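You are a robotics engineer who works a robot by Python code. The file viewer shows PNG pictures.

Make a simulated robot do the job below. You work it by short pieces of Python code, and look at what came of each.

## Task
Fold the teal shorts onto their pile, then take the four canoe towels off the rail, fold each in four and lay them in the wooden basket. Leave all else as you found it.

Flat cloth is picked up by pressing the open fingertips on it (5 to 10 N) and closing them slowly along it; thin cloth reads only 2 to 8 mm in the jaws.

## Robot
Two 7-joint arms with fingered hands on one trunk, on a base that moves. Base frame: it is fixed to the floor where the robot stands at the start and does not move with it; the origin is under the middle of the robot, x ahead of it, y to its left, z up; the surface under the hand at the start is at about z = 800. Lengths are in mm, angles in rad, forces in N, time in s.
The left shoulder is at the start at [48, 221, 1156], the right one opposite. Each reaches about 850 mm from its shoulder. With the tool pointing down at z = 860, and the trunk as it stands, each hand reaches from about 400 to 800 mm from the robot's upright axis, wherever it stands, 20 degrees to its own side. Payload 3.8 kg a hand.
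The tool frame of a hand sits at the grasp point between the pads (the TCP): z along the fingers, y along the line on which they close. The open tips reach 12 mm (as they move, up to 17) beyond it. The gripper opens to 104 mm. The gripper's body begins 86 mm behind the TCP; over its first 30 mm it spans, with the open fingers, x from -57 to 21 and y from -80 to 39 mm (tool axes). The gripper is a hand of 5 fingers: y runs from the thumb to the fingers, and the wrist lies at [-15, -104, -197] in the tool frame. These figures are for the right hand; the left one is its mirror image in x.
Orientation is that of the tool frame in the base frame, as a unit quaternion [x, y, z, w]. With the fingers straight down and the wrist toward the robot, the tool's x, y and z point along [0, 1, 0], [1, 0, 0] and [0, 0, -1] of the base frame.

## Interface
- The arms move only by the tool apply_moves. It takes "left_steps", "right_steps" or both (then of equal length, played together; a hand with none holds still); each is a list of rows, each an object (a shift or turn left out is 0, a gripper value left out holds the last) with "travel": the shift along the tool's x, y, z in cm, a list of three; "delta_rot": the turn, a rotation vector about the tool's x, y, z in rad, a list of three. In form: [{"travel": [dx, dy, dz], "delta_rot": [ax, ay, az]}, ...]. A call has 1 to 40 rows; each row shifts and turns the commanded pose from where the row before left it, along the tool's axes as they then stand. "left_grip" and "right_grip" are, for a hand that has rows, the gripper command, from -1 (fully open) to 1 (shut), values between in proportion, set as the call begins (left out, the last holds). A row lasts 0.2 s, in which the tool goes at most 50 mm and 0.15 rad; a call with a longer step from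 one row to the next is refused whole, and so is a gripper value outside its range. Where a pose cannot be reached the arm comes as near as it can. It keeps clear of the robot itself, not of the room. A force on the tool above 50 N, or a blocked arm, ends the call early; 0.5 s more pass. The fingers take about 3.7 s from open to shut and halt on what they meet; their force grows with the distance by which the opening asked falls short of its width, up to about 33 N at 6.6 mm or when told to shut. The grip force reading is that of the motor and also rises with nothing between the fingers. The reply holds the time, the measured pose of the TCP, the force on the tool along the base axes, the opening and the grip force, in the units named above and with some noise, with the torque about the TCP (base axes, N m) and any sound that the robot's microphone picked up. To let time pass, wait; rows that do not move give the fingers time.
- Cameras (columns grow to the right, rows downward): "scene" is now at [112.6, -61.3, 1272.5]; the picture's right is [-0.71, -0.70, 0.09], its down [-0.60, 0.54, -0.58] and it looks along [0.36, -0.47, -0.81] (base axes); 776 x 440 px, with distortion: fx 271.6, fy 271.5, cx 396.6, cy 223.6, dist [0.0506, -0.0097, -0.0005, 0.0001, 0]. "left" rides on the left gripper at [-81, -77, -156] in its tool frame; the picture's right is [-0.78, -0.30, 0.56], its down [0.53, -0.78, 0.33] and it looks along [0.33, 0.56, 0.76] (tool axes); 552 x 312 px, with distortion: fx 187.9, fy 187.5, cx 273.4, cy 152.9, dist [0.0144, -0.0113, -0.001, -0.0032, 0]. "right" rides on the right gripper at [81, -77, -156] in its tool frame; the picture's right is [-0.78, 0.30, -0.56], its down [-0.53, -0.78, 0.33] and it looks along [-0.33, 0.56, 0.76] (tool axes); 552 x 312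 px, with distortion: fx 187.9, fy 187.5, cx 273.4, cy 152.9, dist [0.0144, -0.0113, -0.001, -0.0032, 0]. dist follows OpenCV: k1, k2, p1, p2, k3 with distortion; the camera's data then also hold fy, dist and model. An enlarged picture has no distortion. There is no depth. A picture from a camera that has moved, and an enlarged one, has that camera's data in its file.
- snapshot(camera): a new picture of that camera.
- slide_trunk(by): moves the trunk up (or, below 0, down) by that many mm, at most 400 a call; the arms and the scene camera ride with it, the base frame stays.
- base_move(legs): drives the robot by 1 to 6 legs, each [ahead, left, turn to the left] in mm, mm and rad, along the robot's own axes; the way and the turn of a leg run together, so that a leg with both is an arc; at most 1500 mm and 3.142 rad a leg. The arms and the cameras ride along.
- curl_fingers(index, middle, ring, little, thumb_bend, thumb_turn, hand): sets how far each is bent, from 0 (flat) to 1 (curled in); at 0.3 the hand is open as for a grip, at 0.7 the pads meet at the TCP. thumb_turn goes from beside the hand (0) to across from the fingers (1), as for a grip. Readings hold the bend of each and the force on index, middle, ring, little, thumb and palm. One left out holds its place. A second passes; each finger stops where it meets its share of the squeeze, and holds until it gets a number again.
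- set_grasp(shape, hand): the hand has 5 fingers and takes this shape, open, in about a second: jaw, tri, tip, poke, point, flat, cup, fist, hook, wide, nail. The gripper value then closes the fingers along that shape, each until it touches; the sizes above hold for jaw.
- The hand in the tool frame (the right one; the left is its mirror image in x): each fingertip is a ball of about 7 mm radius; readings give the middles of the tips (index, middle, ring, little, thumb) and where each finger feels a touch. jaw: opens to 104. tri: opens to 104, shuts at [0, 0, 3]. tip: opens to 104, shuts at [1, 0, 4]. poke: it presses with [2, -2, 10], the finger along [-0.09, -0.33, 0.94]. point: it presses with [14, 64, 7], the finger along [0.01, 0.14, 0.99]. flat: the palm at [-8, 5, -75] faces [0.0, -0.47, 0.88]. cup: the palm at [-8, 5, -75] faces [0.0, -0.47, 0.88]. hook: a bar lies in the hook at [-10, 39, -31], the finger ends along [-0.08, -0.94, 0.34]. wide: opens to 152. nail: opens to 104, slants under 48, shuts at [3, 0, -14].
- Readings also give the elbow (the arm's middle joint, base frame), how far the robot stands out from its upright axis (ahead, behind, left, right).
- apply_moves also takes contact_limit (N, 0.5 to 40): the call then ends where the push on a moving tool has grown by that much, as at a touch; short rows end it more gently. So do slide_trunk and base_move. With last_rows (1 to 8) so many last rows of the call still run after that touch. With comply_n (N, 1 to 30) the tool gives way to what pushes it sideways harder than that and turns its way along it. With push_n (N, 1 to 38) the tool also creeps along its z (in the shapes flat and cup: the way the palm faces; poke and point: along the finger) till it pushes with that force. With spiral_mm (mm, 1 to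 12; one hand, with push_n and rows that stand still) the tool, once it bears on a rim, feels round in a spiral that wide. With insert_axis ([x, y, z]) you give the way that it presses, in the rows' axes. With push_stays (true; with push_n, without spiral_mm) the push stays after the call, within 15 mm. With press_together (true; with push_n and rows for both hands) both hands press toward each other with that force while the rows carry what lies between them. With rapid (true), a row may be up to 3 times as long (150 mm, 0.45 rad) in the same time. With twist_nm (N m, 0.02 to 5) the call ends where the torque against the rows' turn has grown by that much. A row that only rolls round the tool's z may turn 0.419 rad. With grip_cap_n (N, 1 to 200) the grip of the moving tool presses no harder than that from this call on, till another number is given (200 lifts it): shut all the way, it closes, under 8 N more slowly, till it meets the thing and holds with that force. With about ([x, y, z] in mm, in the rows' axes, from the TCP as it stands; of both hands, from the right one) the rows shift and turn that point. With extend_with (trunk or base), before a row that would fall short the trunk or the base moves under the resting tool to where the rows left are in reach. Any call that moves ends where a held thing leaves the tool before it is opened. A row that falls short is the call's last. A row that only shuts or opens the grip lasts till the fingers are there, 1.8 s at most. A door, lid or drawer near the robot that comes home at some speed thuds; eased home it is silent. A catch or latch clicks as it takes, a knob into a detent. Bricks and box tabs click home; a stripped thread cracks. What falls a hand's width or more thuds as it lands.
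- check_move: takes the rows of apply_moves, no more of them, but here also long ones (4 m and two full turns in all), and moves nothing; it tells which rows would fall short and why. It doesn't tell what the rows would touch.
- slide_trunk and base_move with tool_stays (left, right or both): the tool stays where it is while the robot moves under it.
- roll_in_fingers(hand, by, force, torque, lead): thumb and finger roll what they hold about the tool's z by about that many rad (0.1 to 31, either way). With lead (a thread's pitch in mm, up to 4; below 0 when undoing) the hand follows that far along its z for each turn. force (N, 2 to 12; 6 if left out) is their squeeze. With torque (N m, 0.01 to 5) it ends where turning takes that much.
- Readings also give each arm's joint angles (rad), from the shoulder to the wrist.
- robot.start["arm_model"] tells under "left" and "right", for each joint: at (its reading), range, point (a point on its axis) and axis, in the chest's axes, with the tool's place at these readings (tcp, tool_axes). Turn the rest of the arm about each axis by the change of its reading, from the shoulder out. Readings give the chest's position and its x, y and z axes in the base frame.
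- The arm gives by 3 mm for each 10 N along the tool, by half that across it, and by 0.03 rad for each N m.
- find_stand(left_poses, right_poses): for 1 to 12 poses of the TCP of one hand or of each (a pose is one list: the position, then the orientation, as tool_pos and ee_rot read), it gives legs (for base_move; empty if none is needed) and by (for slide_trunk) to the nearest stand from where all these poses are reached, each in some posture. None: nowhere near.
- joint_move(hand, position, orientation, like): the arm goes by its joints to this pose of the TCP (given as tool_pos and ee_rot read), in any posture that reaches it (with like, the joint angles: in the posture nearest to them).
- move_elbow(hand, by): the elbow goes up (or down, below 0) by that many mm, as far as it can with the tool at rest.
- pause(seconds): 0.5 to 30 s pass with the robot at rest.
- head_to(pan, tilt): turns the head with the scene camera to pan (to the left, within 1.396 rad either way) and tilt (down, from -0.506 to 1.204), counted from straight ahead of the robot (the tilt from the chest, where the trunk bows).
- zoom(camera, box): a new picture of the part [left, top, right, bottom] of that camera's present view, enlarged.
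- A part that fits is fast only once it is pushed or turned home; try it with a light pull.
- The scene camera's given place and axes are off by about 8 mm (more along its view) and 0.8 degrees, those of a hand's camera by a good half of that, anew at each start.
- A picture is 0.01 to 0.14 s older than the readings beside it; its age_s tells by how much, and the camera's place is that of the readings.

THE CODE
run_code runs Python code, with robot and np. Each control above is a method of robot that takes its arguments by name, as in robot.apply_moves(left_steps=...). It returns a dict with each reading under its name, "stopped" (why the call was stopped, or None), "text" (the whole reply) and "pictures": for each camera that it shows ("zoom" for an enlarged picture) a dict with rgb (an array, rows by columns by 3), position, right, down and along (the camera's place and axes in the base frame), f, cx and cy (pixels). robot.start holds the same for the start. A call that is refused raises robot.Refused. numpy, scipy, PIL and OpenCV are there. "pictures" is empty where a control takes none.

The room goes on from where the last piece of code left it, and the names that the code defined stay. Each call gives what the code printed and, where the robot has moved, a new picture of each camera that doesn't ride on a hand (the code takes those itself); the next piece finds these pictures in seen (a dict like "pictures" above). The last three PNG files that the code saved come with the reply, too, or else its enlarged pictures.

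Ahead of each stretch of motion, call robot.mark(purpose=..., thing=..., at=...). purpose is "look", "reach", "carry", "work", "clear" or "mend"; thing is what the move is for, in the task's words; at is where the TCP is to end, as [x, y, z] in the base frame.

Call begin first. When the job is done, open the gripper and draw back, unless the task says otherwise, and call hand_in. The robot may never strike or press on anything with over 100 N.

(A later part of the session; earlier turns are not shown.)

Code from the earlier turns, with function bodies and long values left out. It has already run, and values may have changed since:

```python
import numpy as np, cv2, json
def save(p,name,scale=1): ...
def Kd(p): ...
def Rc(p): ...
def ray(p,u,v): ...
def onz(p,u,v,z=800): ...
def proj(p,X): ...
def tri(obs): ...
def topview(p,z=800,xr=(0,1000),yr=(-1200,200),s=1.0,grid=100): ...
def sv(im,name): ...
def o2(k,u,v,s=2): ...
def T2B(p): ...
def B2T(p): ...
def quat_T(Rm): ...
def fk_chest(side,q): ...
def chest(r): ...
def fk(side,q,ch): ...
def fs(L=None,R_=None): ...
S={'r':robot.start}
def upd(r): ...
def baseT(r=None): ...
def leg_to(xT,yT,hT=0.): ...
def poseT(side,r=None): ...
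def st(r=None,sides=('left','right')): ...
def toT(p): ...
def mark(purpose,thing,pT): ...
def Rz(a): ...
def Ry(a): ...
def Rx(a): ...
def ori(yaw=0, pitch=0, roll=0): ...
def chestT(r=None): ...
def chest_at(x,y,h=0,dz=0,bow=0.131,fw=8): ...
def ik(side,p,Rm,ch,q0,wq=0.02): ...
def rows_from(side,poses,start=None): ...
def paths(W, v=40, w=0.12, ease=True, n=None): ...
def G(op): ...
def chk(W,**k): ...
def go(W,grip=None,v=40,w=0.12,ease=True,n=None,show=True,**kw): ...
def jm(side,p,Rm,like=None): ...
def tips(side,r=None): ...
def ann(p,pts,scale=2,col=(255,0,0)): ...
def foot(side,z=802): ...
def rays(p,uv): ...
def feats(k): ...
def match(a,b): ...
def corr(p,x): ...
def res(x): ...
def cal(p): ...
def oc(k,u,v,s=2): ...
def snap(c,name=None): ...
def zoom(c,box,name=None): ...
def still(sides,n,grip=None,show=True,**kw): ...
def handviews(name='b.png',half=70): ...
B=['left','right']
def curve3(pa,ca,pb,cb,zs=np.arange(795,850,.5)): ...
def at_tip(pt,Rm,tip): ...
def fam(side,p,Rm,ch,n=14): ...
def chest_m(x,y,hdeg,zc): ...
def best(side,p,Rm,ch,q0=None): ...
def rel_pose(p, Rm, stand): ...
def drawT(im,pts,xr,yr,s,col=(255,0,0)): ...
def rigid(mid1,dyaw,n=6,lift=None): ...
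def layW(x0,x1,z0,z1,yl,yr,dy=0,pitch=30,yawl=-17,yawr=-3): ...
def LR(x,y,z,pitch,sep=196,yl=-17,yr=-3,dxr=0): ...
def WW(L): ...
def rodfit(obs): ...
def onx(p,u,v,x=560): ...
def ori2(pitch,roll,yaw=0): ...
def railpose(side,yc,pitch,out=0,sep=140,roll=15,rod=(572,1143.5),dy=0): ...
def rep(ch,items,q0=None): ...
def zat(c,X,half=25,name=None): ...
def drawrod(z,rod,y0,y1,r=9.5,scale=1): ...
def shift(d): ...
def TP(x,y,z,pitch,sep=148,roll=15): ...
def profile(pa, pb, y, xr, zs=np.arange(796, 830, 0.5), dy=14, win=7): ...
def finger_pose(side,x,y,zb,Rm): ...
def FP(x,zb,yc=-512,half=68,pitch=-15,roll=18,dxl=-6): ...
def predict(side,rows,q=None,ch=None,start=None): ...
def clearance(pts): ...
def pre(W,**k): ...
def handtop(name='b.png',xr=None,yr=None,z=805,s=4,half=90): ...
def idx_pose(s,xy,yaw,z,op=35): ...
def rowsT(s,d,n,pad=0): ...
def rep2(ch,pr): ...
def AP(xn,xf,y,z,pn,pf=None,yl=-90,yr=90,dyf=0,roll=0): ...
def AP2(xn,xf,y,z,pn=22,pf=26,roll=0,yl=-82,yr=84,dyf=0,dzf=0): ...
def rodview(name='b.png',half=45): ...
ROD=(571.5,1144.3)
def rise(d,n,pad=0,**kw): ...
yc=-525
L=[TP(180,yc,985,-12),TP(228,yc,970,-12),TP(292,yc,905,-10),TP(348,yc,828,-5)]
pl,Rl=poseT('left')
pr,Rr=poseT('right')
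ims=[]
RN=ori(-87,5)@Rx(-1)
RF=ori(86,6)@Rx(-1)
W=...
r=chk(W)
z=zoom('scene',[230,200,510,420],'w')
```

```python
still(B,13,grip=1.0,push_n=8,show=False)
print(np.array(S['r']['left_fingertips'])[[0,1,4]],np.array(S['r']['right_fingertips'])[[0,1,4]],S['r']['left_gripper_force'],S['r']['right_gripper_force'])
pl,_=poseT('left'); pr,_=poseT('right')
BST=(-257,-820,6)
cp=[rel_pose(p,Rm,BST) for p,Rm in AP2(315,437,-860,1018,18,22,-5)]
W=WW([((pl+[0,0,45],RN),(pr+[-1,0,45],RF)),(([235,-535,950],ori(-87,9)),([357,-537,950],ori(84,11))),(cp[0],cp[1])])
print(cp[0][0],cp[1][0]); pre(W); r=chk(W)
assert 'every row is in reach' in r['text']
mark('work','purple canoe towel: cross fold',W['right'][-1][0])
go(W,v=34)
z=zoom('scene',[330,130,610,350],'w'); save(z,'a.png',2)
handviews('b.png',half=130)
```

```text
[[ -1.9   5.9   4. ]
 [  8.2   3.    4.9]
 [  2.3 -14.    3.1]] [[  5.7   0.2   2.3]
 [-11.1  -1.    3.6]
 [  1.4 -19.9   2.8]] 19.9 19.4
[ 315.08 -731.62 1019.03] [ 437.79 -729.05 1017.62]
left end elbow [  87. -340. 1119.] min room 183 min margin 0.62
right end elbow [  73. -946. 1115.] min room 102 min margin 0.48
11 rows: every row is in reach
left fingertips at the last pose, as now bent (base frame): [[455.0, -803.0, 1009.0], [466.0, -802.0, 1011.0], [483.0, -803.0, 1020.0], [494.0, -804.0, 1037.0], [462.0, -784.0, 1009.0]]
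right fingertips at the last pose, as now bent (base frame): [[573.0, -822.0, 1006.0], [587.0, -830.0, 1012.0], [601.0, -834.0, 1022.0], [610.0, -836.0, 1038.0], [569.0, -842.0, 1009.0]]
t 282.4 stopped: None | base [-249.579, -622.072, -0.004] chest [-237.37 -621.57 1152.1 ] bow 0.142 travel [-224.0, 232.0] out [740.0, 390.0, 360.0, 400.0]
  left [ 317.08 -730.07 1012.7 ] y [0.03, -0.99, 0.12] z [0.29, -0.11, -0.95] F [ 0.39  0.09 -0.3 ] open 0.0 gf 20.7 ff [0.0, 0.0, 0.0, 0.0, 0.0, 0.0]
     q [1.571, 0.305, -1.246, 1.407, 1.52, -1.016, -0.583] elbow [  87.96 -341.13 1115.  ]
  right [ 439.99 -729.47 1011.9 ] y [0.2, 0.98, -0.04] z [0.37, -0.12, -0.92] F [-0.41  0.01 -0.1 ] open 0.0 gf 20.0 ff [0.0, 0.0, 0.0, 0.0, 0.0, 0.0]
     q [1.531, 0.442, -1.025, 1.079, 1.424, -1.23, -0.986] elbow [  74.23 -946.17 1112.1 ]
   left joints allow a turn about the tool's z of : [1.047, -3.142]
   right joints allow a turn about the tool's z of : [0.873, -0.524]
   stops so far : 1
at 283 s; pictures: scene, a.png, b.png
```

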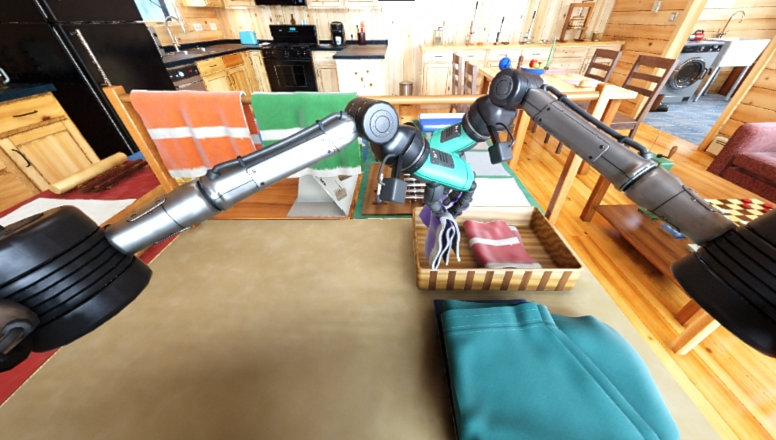

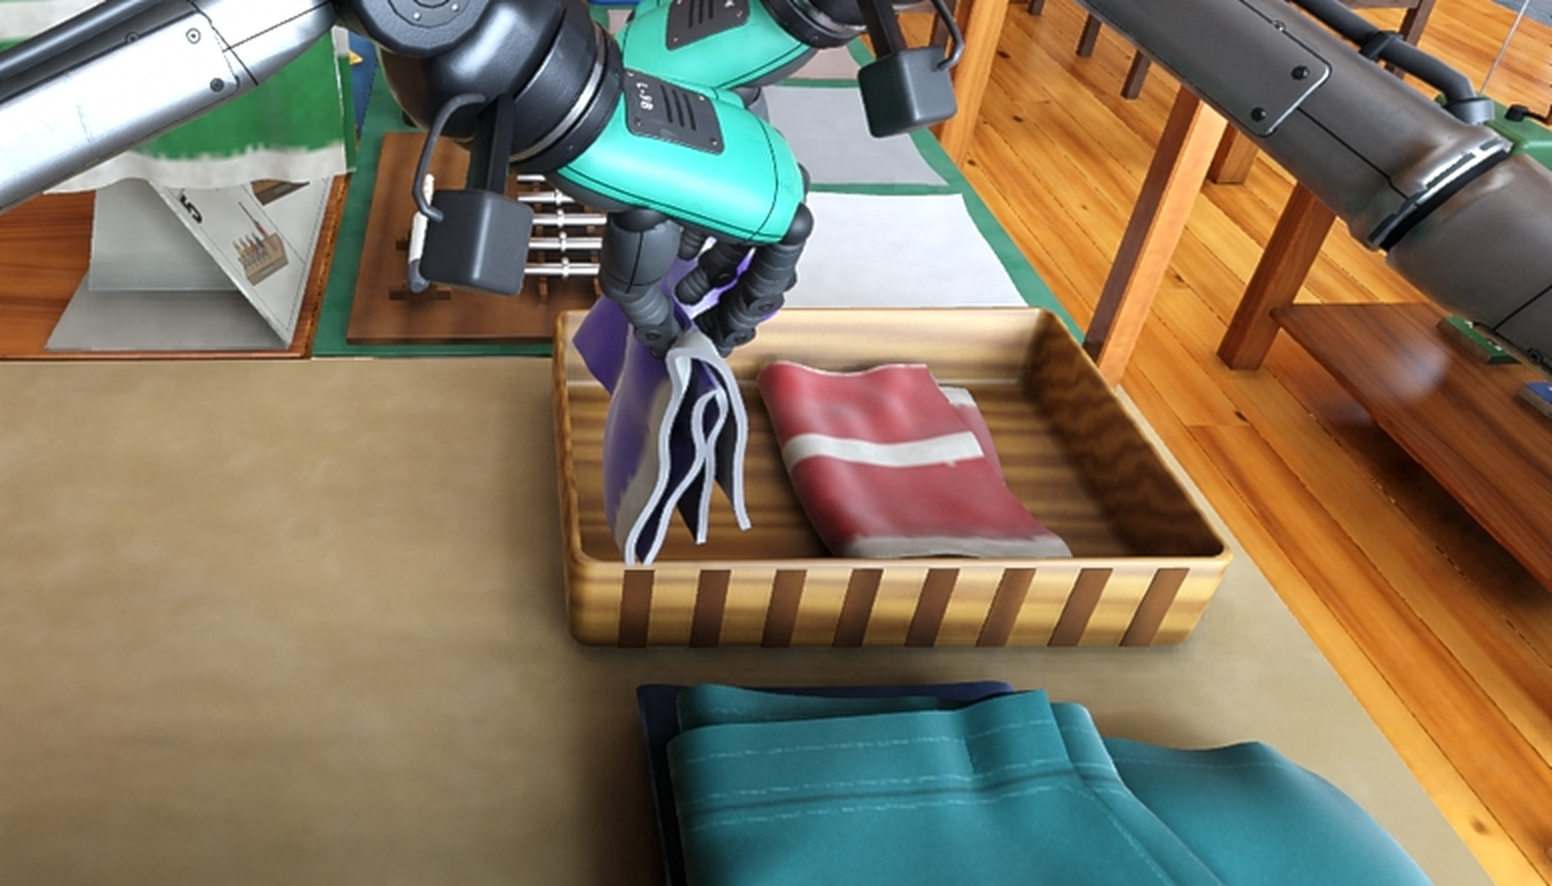

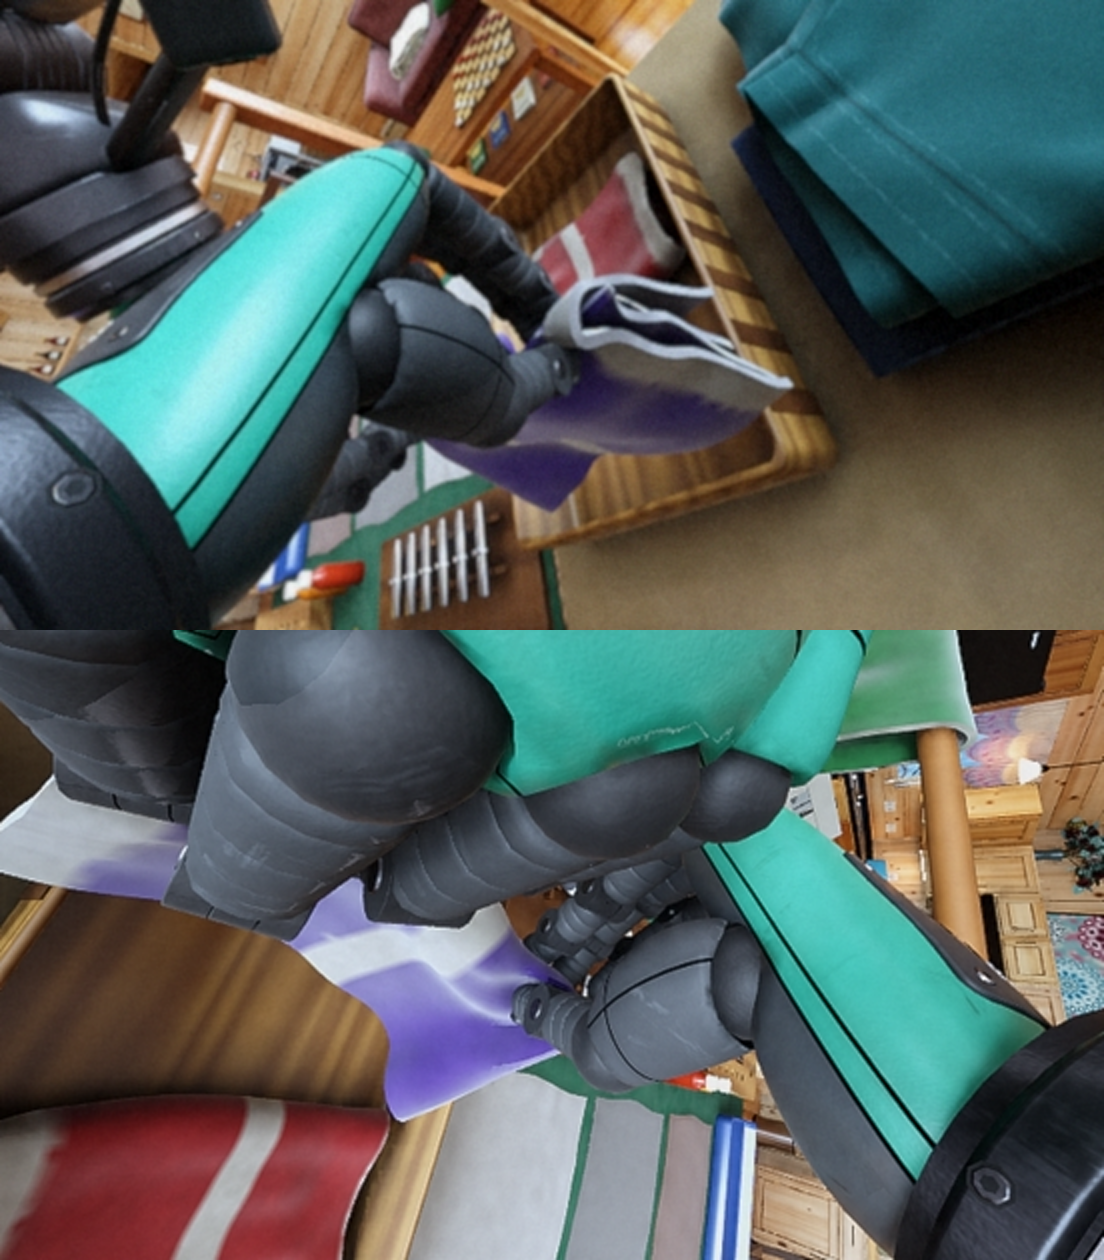

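```python
mark('carry','purple canoe towel: into the wooden basket',[500,-978,955])
upd(robot.base_move(legs=[leg_to(BST[0],BST[1],np.radians(BST[2]))])); st(sides=[])
L=[AP2(372,494,-950,1000,22,27,-18,yr=82),AP2(377,499,-982,952,23,28,-29,yr=82)]
W=WW(L); pre(W); r=chk(W)
assert 'every row is in reach' in r['text']
go(W,v=28)
zz=zat('left',[420,-960,870],80,'zl'); save(zz,'b.png',2)
z=zat('scene',[400,-955,880],50,'w'); save(z,'a.png',2)
```

```text
t 285.9 stopped: None | base [-258.92, -818.193, 0.108] chest [-255.99 -795.22 1154.3 ] bow 0.134 travel [-225.0, 232.0] out [730.0, 390.0, 360.0, 380.0]
   stops so far : 1
left end elbow [  35. -615. 1052.] min room 138 min margin 0.25
right end elbow [   92. -1073.  1125.] min room 196 min margin 0.68
6 rows: every row is in reach
left fingertips at the last pose, as now bent (base frame): [[456.0, -1072.0, 954.0], [467.0, -1071.0, 954.0], [484.0, -1062.0, 962.0], [495.0, -1056.0, 977.0], [461.0, -1054.0, 945.0]]
right fingertips at the last pose, as now bent (base frame): [[576.0, -1080.0, 942.0], [591.0, -1082.0, 949.0], [604.0, -1082.0, 960.0], [614.0, -1076.0, 976.0], [574.0, -1097.0, 952.0]]
t 289.0 stopped: None | base [-259.092, -818.336, 0.108] chest [-256.28 -795.29 1154.3 ] bow 0.134 travel [-225.0, 232.0] out [780.0, 390.0, 340.0, 360.0]
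  left [ 377.61 -989.3   956.9 ] y [0.13, -0.84, 0.52] z [0.39, -0.44, -0.81] F [ 0.56 -0.18 -0.1 ] open 0.0 gf 20.0 ff [0.1, 0.1, 0.0, 0.0, 0.0, 0.0]
     q [1.358, -0.138, -1.166, 0.784, 1.777, -0.572, -1.133] elbow [  48.32 -629.61 1057.9 ]
  right [ 501.5  -976.24  946.1 ] y [0.13, 0.9, -0.42] z [0.47, -0.43, -0.77] F [-0.75  0.13 -0.3 ] open 0.0 gf 19.9 ff [0.1, 0.1, 0.0, 0.0, 0.1, 0.0]
     q [1.543, 0.401, -1.134, 0.702, 1.237, -1.173, -1.375] elbow [  102.94 -1090.42  1111.9 ]
   left joints allow a turn about the tool's z of : [0.349, -0.175]
   right joints allow a turn about the tool's z of : [0.524, -0.175]
   stops so far : 1
at 290 s; pictures: scene, b.png, a.png
```

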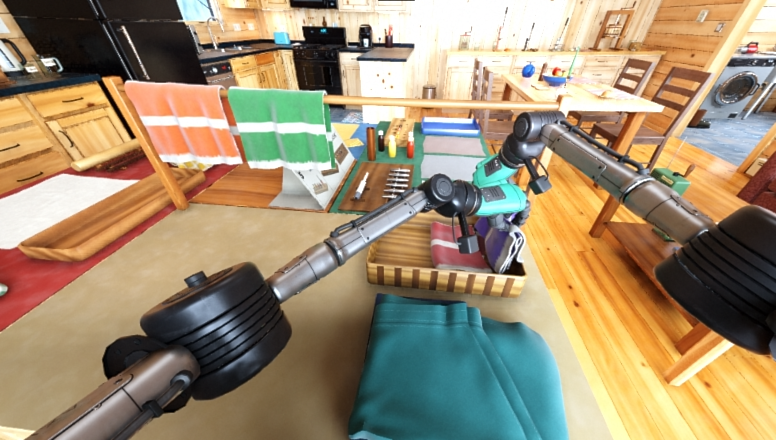

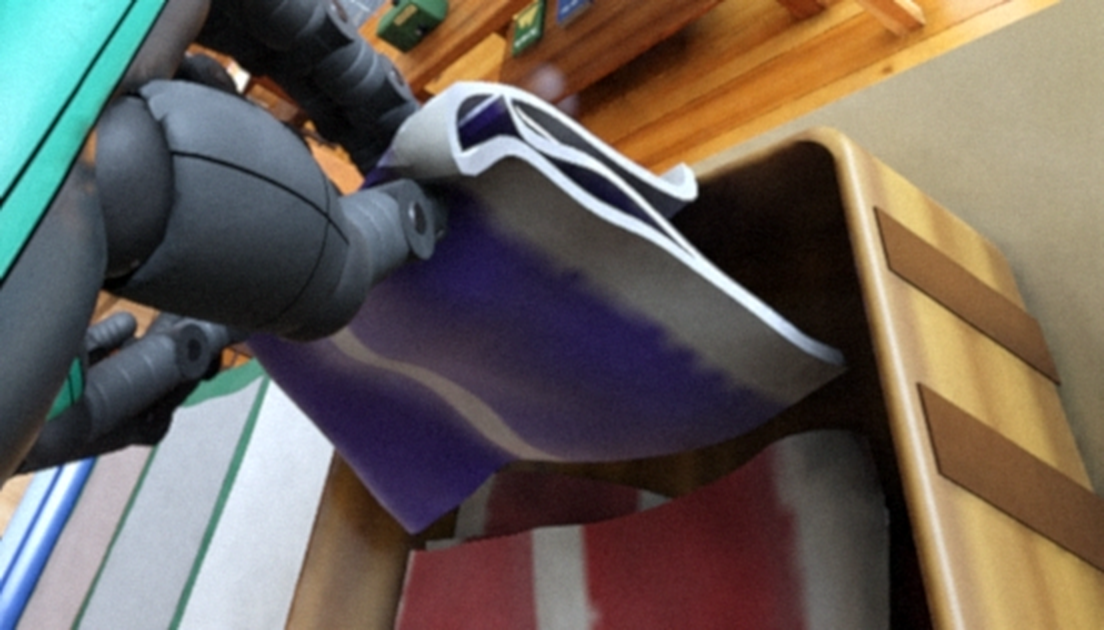

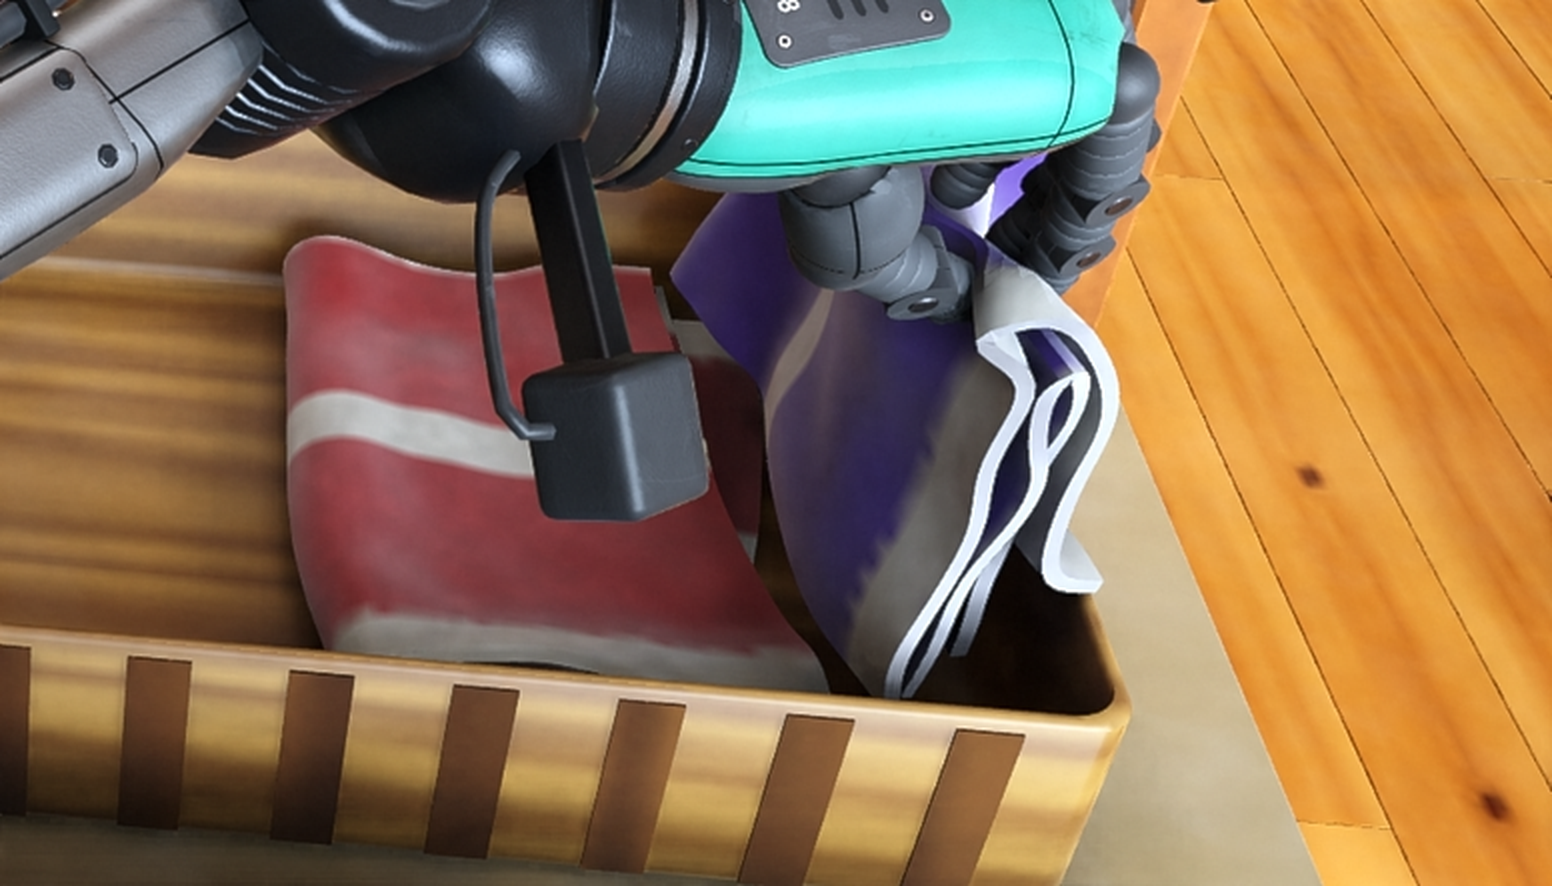

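```python
print('far corner',tri([oc('w',672,274),oc('zl',413,534)]))
print('near corner',tri([oc('w',887,700),oc('zl',846,368)]))
print('stripe end',tri([oc('w',770,420),oc('zl',550,459)]))
print('outer corner',tri([oc('w',1098,587),oc('zl',694,170)]))
print('red fold',tri([oc('w',650,268),oc('zl',411,550)]))
save(snap('right'),'c.png',2)
```

```text
far corner (array([ 529.07, -948.5 ,  839.42]), [1.1347522799964518, 1.134752279996627])
near corner (array([ 342.92, -976.81,  846.09]), [1.2000023082734954, 1.2000023082734315])
stripe end (array([ 370.57, -937.91,  910.4 ]), [0.5537201566887687, 0.553720156688836])
outer corner (array([  358.86, -1024.06,   875.46]), [0.7854847163726212, 0.7854847163725349])
red fold (array([ 559.15, -949.05,  819.87]), [1.5759086212023294, 1.5759086212021494])
at 290 s; pictures: c.png
```

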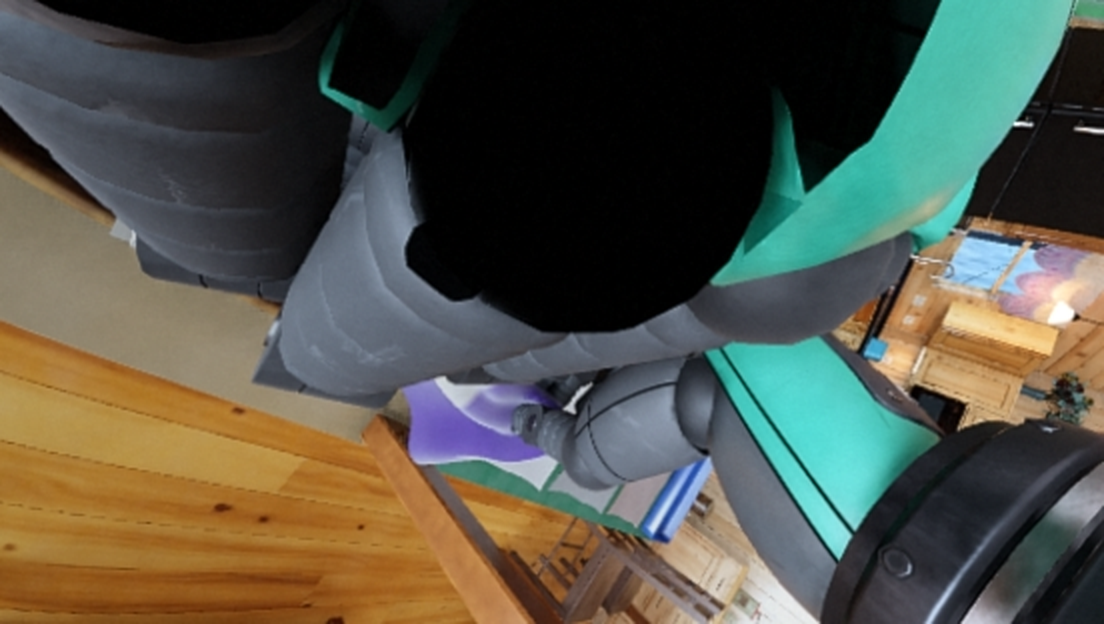

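```python
L=[AP2(378,500,-976,931,23,28,-29,yr=82),AP2(379,501,-940,916,23,28,-28,yr=82),AP2(379,501,-898,896,23,29,-22,yr=81)]
W=WW(L); r=chk(W)
assert 'every row is in reach' in r['text']
mark('work','purple canoe towel: lay it down in the basket',[501,-855,860])
go(W,v=17)
zz=zat('left',[420,-920,860],80,'zl'); save(zz,'b.png',2)
z=zat('scene',[400,-915,870],50,'w'); save(z,'a.png',2)
```

```text
4 rows: every row is in reach
left fingertips at the last pose, as now bent (base frame): [[478.0, -992.0, 896.0], [489.0, -990.0, 896.0], [506.0, -983.0, 904.0], [517.0, -978.0, 921.0], [483.0, -973.0, 889.0]]
right fingertips at the last pose, as now bent (base frame): [[595.0, -997.0, 889.0], [610.0, -1000.0, 897.0], [623.0, -1000.0, 908.0], [632.0, -996.0, 925.0], [593.0, -1014.0, 897.0]]
t 292.3 stopped: None | base [-259.092, -818.336, 0.108] chest [-256.48 -795.33 1154.7 ] bow 0.134 travel [-225.0, 232.0] out [790.0, 390.0, 340.0, 350.0]
  left [ 381.69 -906.47  897.  ] y [0.12, -0.9, 0.42] z [0.39, -0.35, -0.85] F [-0.02  0.1   0.  ] open 0.0 gf 20.0 ff [0.1, 0.1, 0.0, 0.0, 0.0, 0.0]
     q [1.312, 0.058, -1.243, 0.899, 1.829, -0.618, -1.21] elbow [  43.42 -574.16 1042.3 ]
  right [ 501.55 -891.08  894.3 ] y [0.14, 0.94, -0.3] z [0.49, -0.33, -0.81] F [-0.13 -0.34 -0.4 ] open 0.0 gf 20.1 ff [0.0, 0.0, 0.0, 0.0, 0.1, 0.0]
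     q [1.45, 0.269, -1.098, 0.649, 1.225, -1.012, -1.302] elbow [  103.29 -1053.36  1085.  ]
   left joints allow a turn about the tool's z of : [0.524, -0.175]
   right joints allow a turn about the tool's z of : [0.698, -0.175]
   stops so far : 1
at 292 s; pictures: scene, b.png, a.png
```

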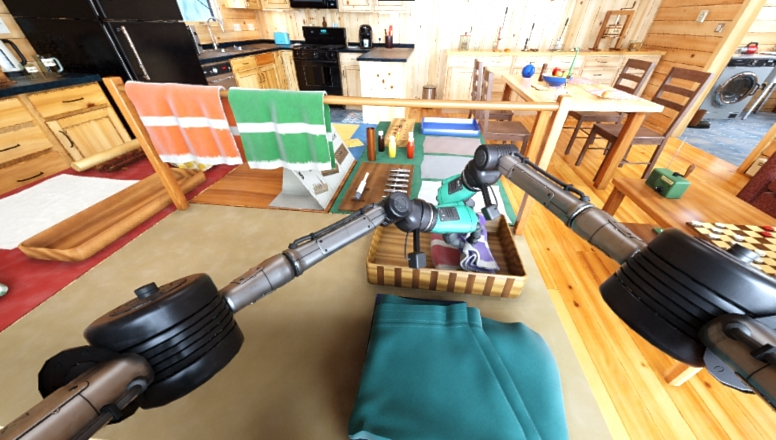

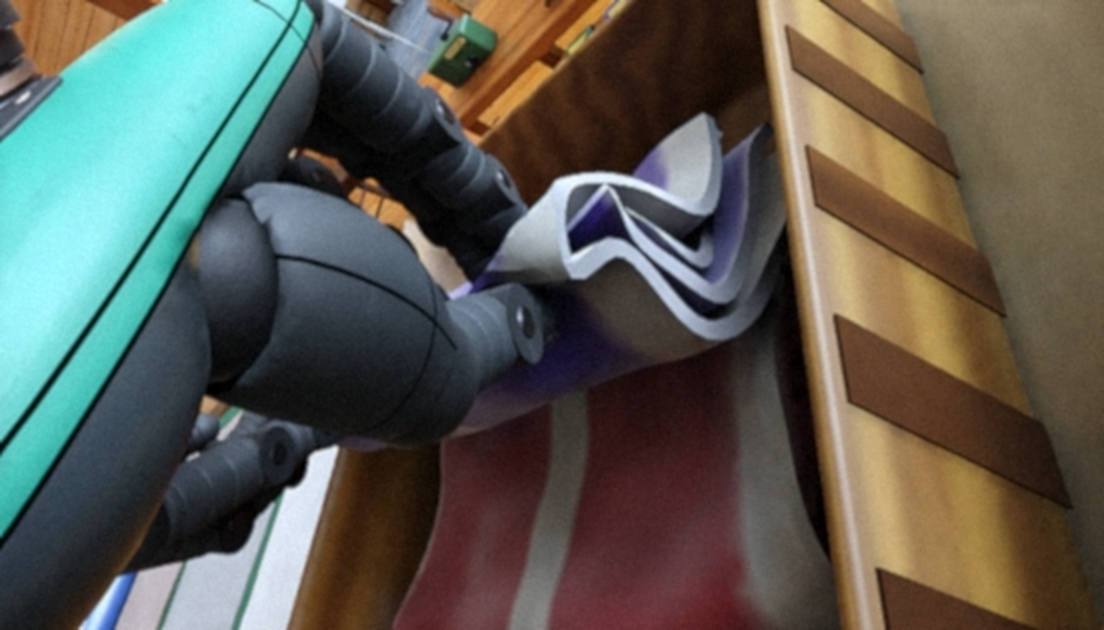

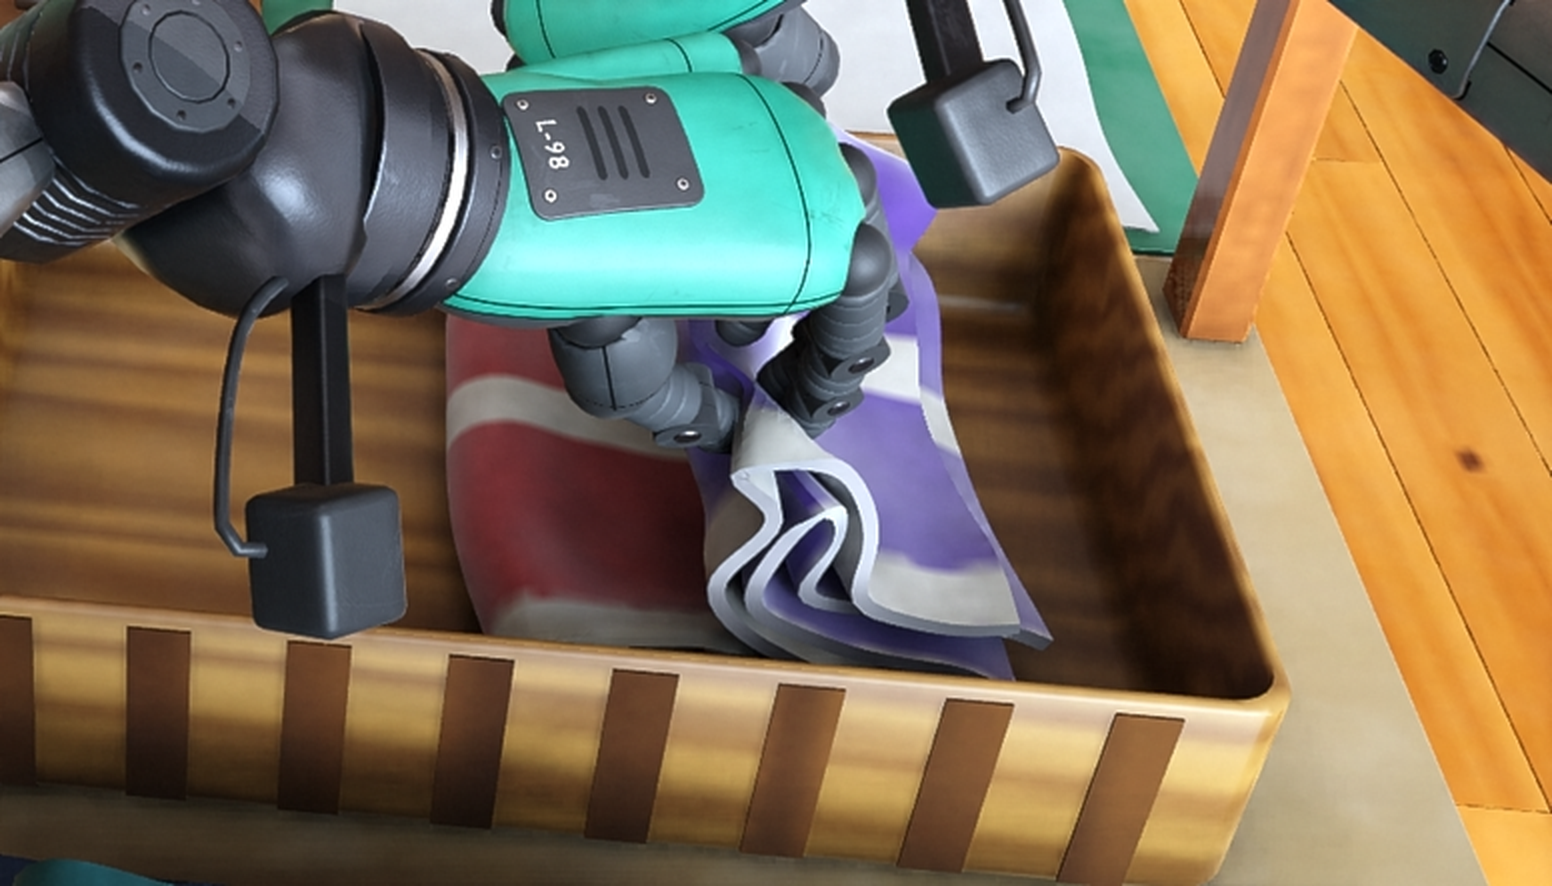

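```python
L=[AP2(379,501,-880,880,23,29,-18,yr=81),AP2(379,501,-864,863,23,30,-14,yr=80)]
go(WW(L),v=14)
pl,Rl=poseT('left'); pr,Rr=poseT('right')
mark('clear','purple canoe towel',pr+[-45,-15,110])
go(WW([((pl+[0,10,0],Rl),(pr+[0,5,2],Rr))]),grip=G(40),n=6,ease=False,show=False)
W=WW([((pl+[-10,20,40],Rl),(pr+[-18,4,42],Rr)),(([355,-790,995],ori(-58,23)),([445,-905,1005],ori(56,28)))])
go(W,grip=G(52),v=36)
zz=zat('right',[430,-900,840],120,'zr'); a=topview(zz,z=840,xr=(300,580),yr=(-1040,-760),s=3,grid=50)
z=zat('scene',[430,-880,840],55,'w'); b=topview(z,z=840,xr=(300,580),yr=(-1040,-760),s=3,grid=50)
sv(np.hstack([a,b]),'c.png'); save(z,'a.png',2)
handviews('b.png',half=130)
```

```text
t 293.7 stopped: None | base [-259.092, -818.336, 0.108] chest [-256.67 -795.38 1154.8 ] bow 0.134 travel [-225.0, 232.0] out [790.0, 390.0, 340.0, 350.0]
  left [ 380.04 -871.42  865.6 ] y [0.13, -0.95, 0.29] z [0.39, -0.22, -0.89] F [ 0.41 -0.42  0.2 ] open 0.0 gf 19.8 ff [0.0, 0.0, 0.0, 0.0, 0.0, 0.1]
     q [1.33, 0.117, -1.323, 0.942, 1.728, -0.641, -1.131] elbow [  43.26 -556.84 1044.1 ]
  right [ 502.16 -855.6   861.9 ] y [0.15, 0.98, -0.16] z [0.5, -0.21, -0.84] F [-0.27 -0.17 -0.2 ] open 0.0 gf 20.1 ff [0.0, 0.1, 0.0, 0.0, 0.0, 0.0]
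     q [1.381, 0.209, -1.025, 0.579, 1.286, -0.888, -1.347] elbow [   99.61 -1037.69  1067.1 ]
   left joints allow a turn about the tool's z of : [0.524, -0.175]
   right joints allow a turn about the tool's z of : [0.524, -0.175]
   stops so far : 1
t 297.8 stopped: None | base [-259.092, -818.336, 0.108] chest [-256.21 -795.16 1153.9 ] bow 0.135 travel [-225.0, 232.0] out [740.0, 390.0, 410.0, 460.0]
  left [ 354.84 -789.41  994.8 ] y [0.49, -0.85, 0.21] z [0.39, 0.0, -0.92] F [0.07 0.12 0.  ] open 50.5 gf 0.0 ff [0.0, 0.1, 0.0, 0.0, 0.0, 0.0]
     q [1.676, 0.442, -1.496, 1.503, 1.239, -0.77, -0.065] elbow [  35.1  -464.26 1138.1 ]
  right [ 445.69 -905.63 1005.  ] y [0.5, 0.83, 0.27] z [0.47, 0.0, -0.88] F [-0.07 -0.12 -0.5 ] open 50.5 gf 0.0 ff [0.1, 0.0, 0.1, 0.1, 0.0, 0.0]
     q [1.295, 0.757, -0.948, 1.438, 1.229, -0.843, -0.464] elbow [   51.33 -1190.87  1069.  ]
   left joints allow a turn about the tool's z of : [1.571, -2.967]
   right joints allow a turn about the tool's z of : [3.142, -1.396]
   stops so far : 1
at 298 s; pictures: scene, c.png, a.png, b.png
```

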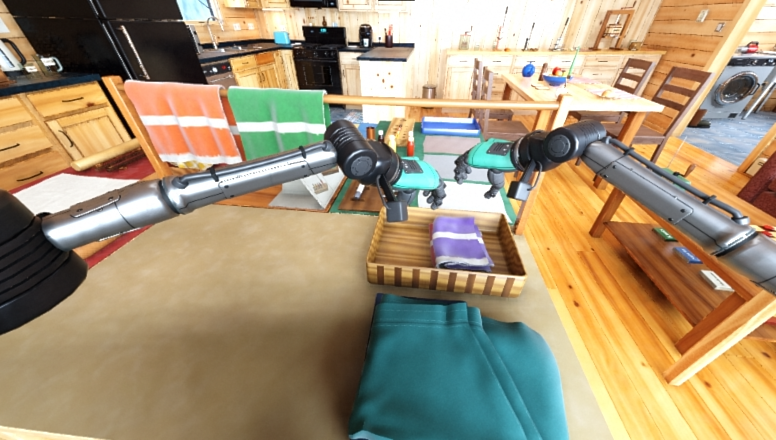

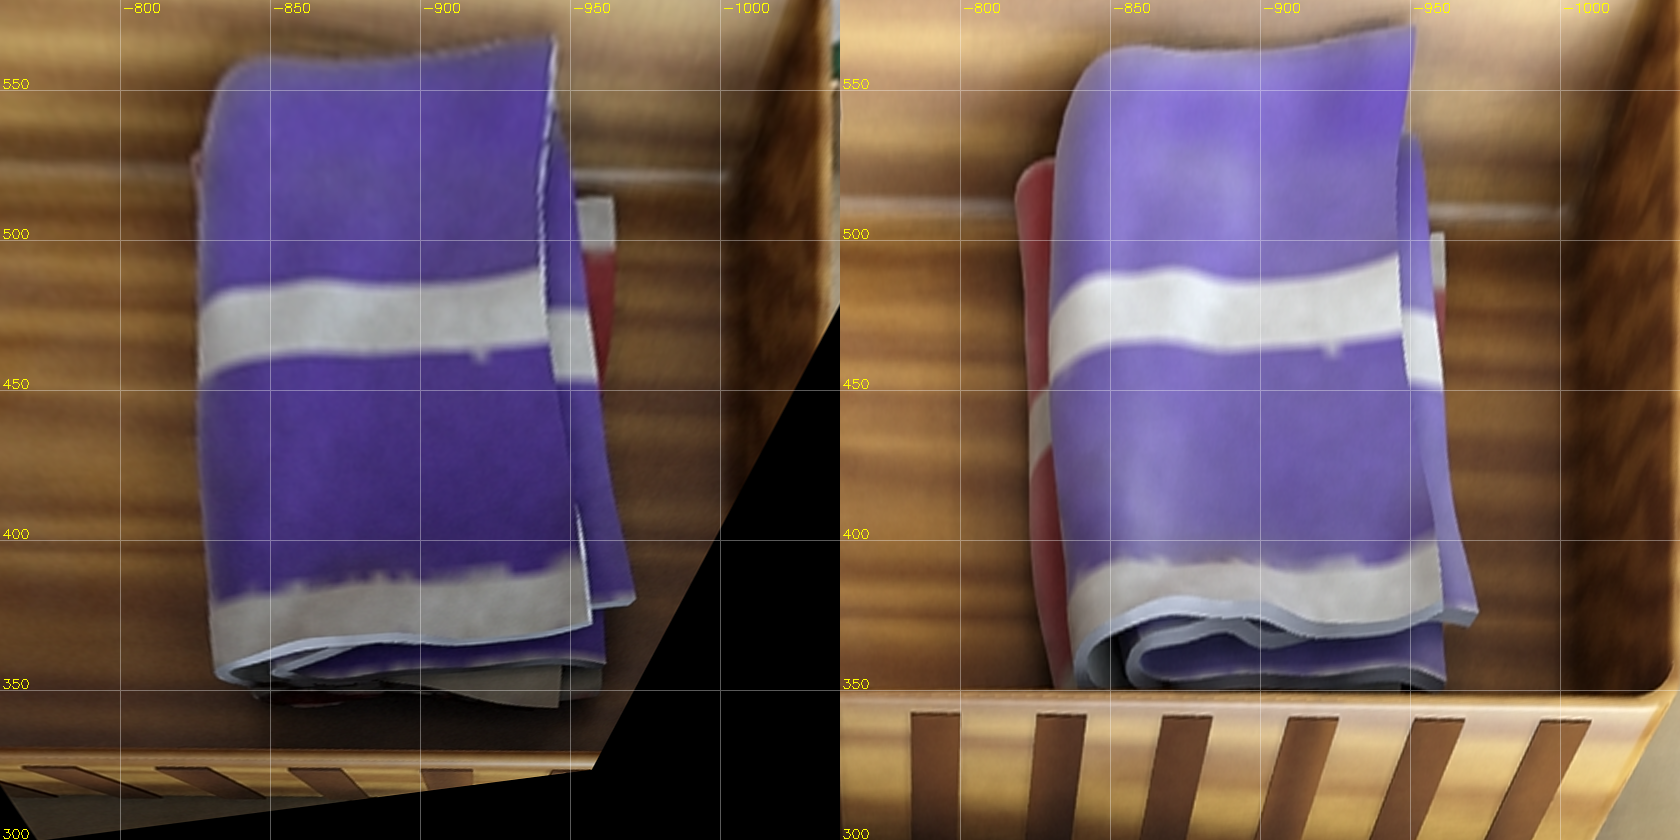

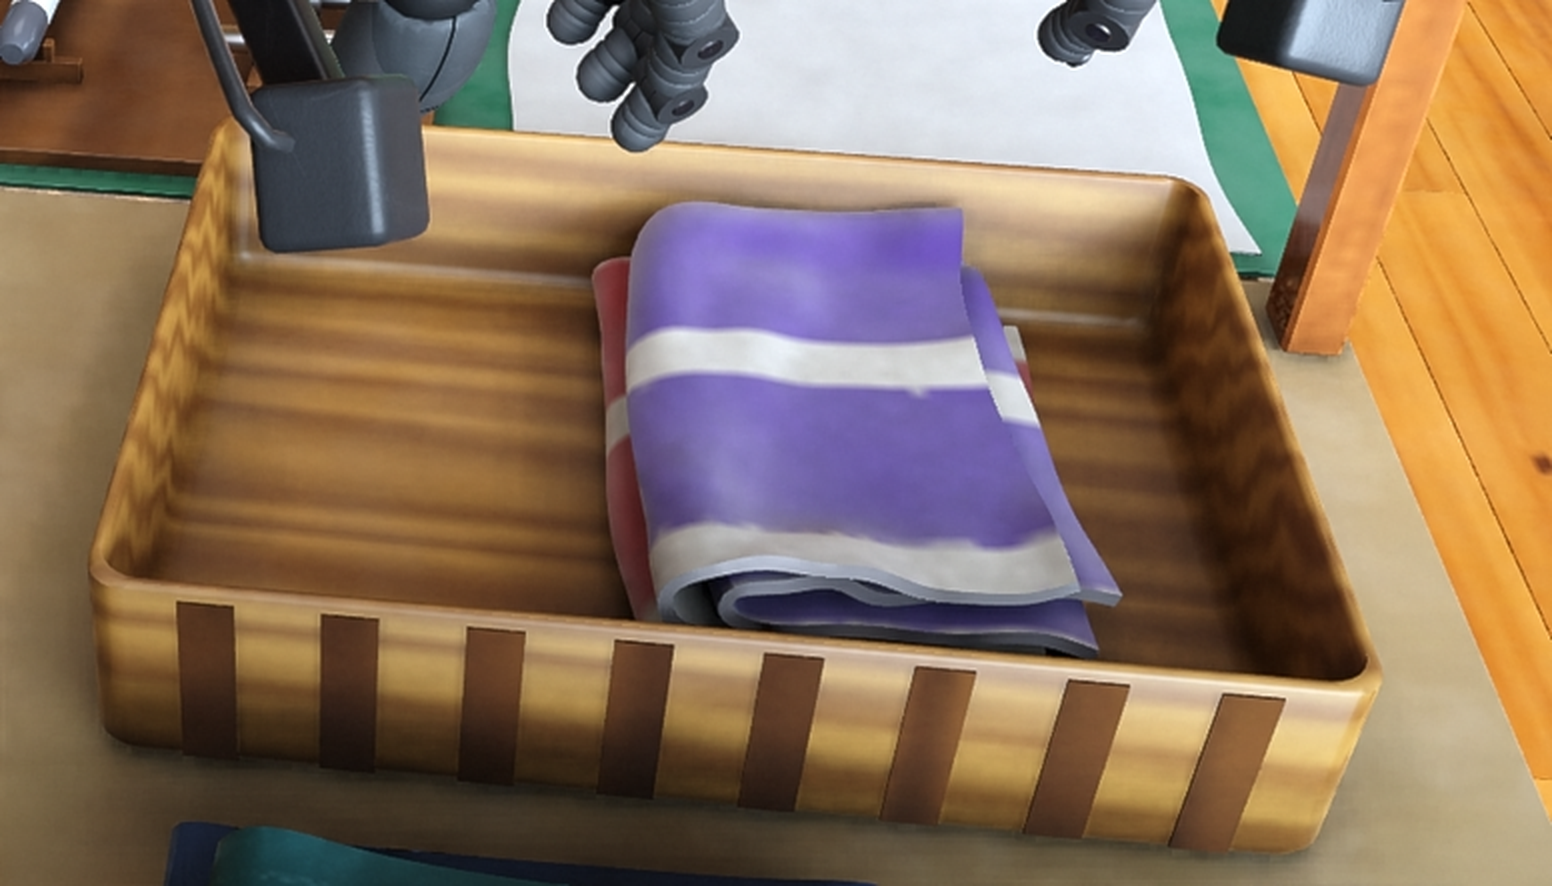

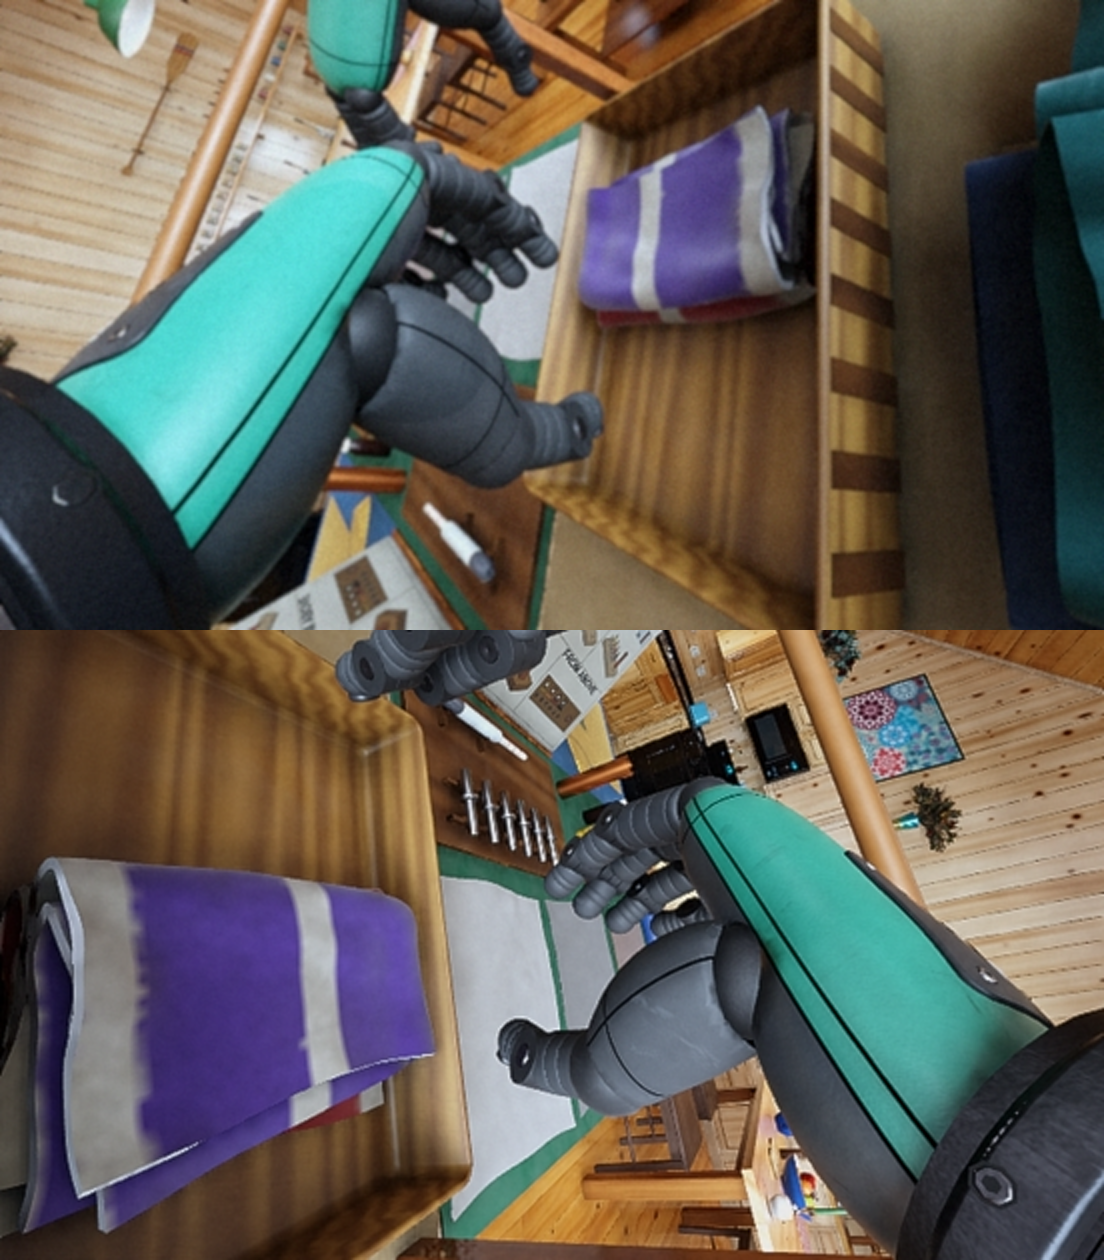

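```python
stand=(-250,-490,0); yc=-440
pg=[rel_pose(*railpose(s,yc,30,85,rod=ROD,sep=138),stand) for s in B]
mid=(([395,-690,1135],ori(-22,28,-8)),([425,-830,1135],ori(26,30,8)))
mid2=((pg[0][0]+[-55,-10,-12],pg[0][1]),(pg[1][0]+[-55,-10,-12],pg[1][1]))
W=WW([mid,mid2,(pg[0],pg[1])]); print(pg[0][0],pg[1][0]); pre(W); r=chk(W)
assert 'every row is in reach' in r['text']
mark('reach','green canoe towel',railpose('right',yc,30,85,rod=ROD,sep=138)[0])
go(W,grip=G(52),v=42,show=False)
upd(robot.base_move(legs=[leg_to(stand[0],stand[1],0)])); st()
z=zoom('scene',[260,50,500,200],'wp'); save(z,'c.png',2)
handviews('b.png',half=110)
```

```text
[ 500.66 -616.66 1221.38] [ 515.46 -753.86 1221.38]
left end elbow [  27. -465. 1202.] min room 259 min margin 0.76
right end elbow [   99. -1001.  1176.] min room 190 min margin 0.55
12 rows: every row is in reach
left fingertips at the last pose, as now bent (base frame): [[691.0, -740.0, 1236.0], [695.0, -724.0, 1232.0], [698.0, -707.0, 1232.0], [699.0, -689.0, 1240.0], [634.0, -727.0, 1202.0]]
right fingertips at the last pose, as now bent (base frame): [[674.0, -862.0, 1236.0], [675.0, -879.0, 1232.0], [673.0, -895.0, 1232.0], [670.0, -913.0, 1240.0], [616.0, -861.0, 1202.0]]
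t 304.2 stopped: None | base [-246.36, -493.537, -0.003] chest [-234.51 -492.4  1152.8 ] bow 0.141 travel [-226.0, 231.0] out [830.0, 390.0, 390.0, 340.0]
  left [ 533.79 -378.05 1218.1 ] y [0.87, -0.0, 0.5] z [0.48, -0.26, -0.84] F [0.05 0.22 0.2 ] open 50.9 gf 0.0 ff [0.1, 0.0, 0.0, 0.0, 0.1, 0.0]
     q [1.854, 0.424, -1.211, 0.983, 1.031, -0.859, 0.649] elbow [  78.83 -177.48 1196.9 ]
  right [ 530.63 -515.61 1218.  ] y [0.87, -0.0, 0.5] z [0.48, 0.26, -0.84] F [-0.03 -0.31 -0.6 ] open 50.5 gf 0.2 ff [0.0, 0.1, 0.0, 0.1, 0.0, 0.0]
     q [1.71, 0.099, -0.803, 0.869, 0.595, -1.004, 0.623] elbow [  96.74 -723.02 1168.  ]
   stops so far : 1
at 304 s; pictures: scene, c.png, b.png
```

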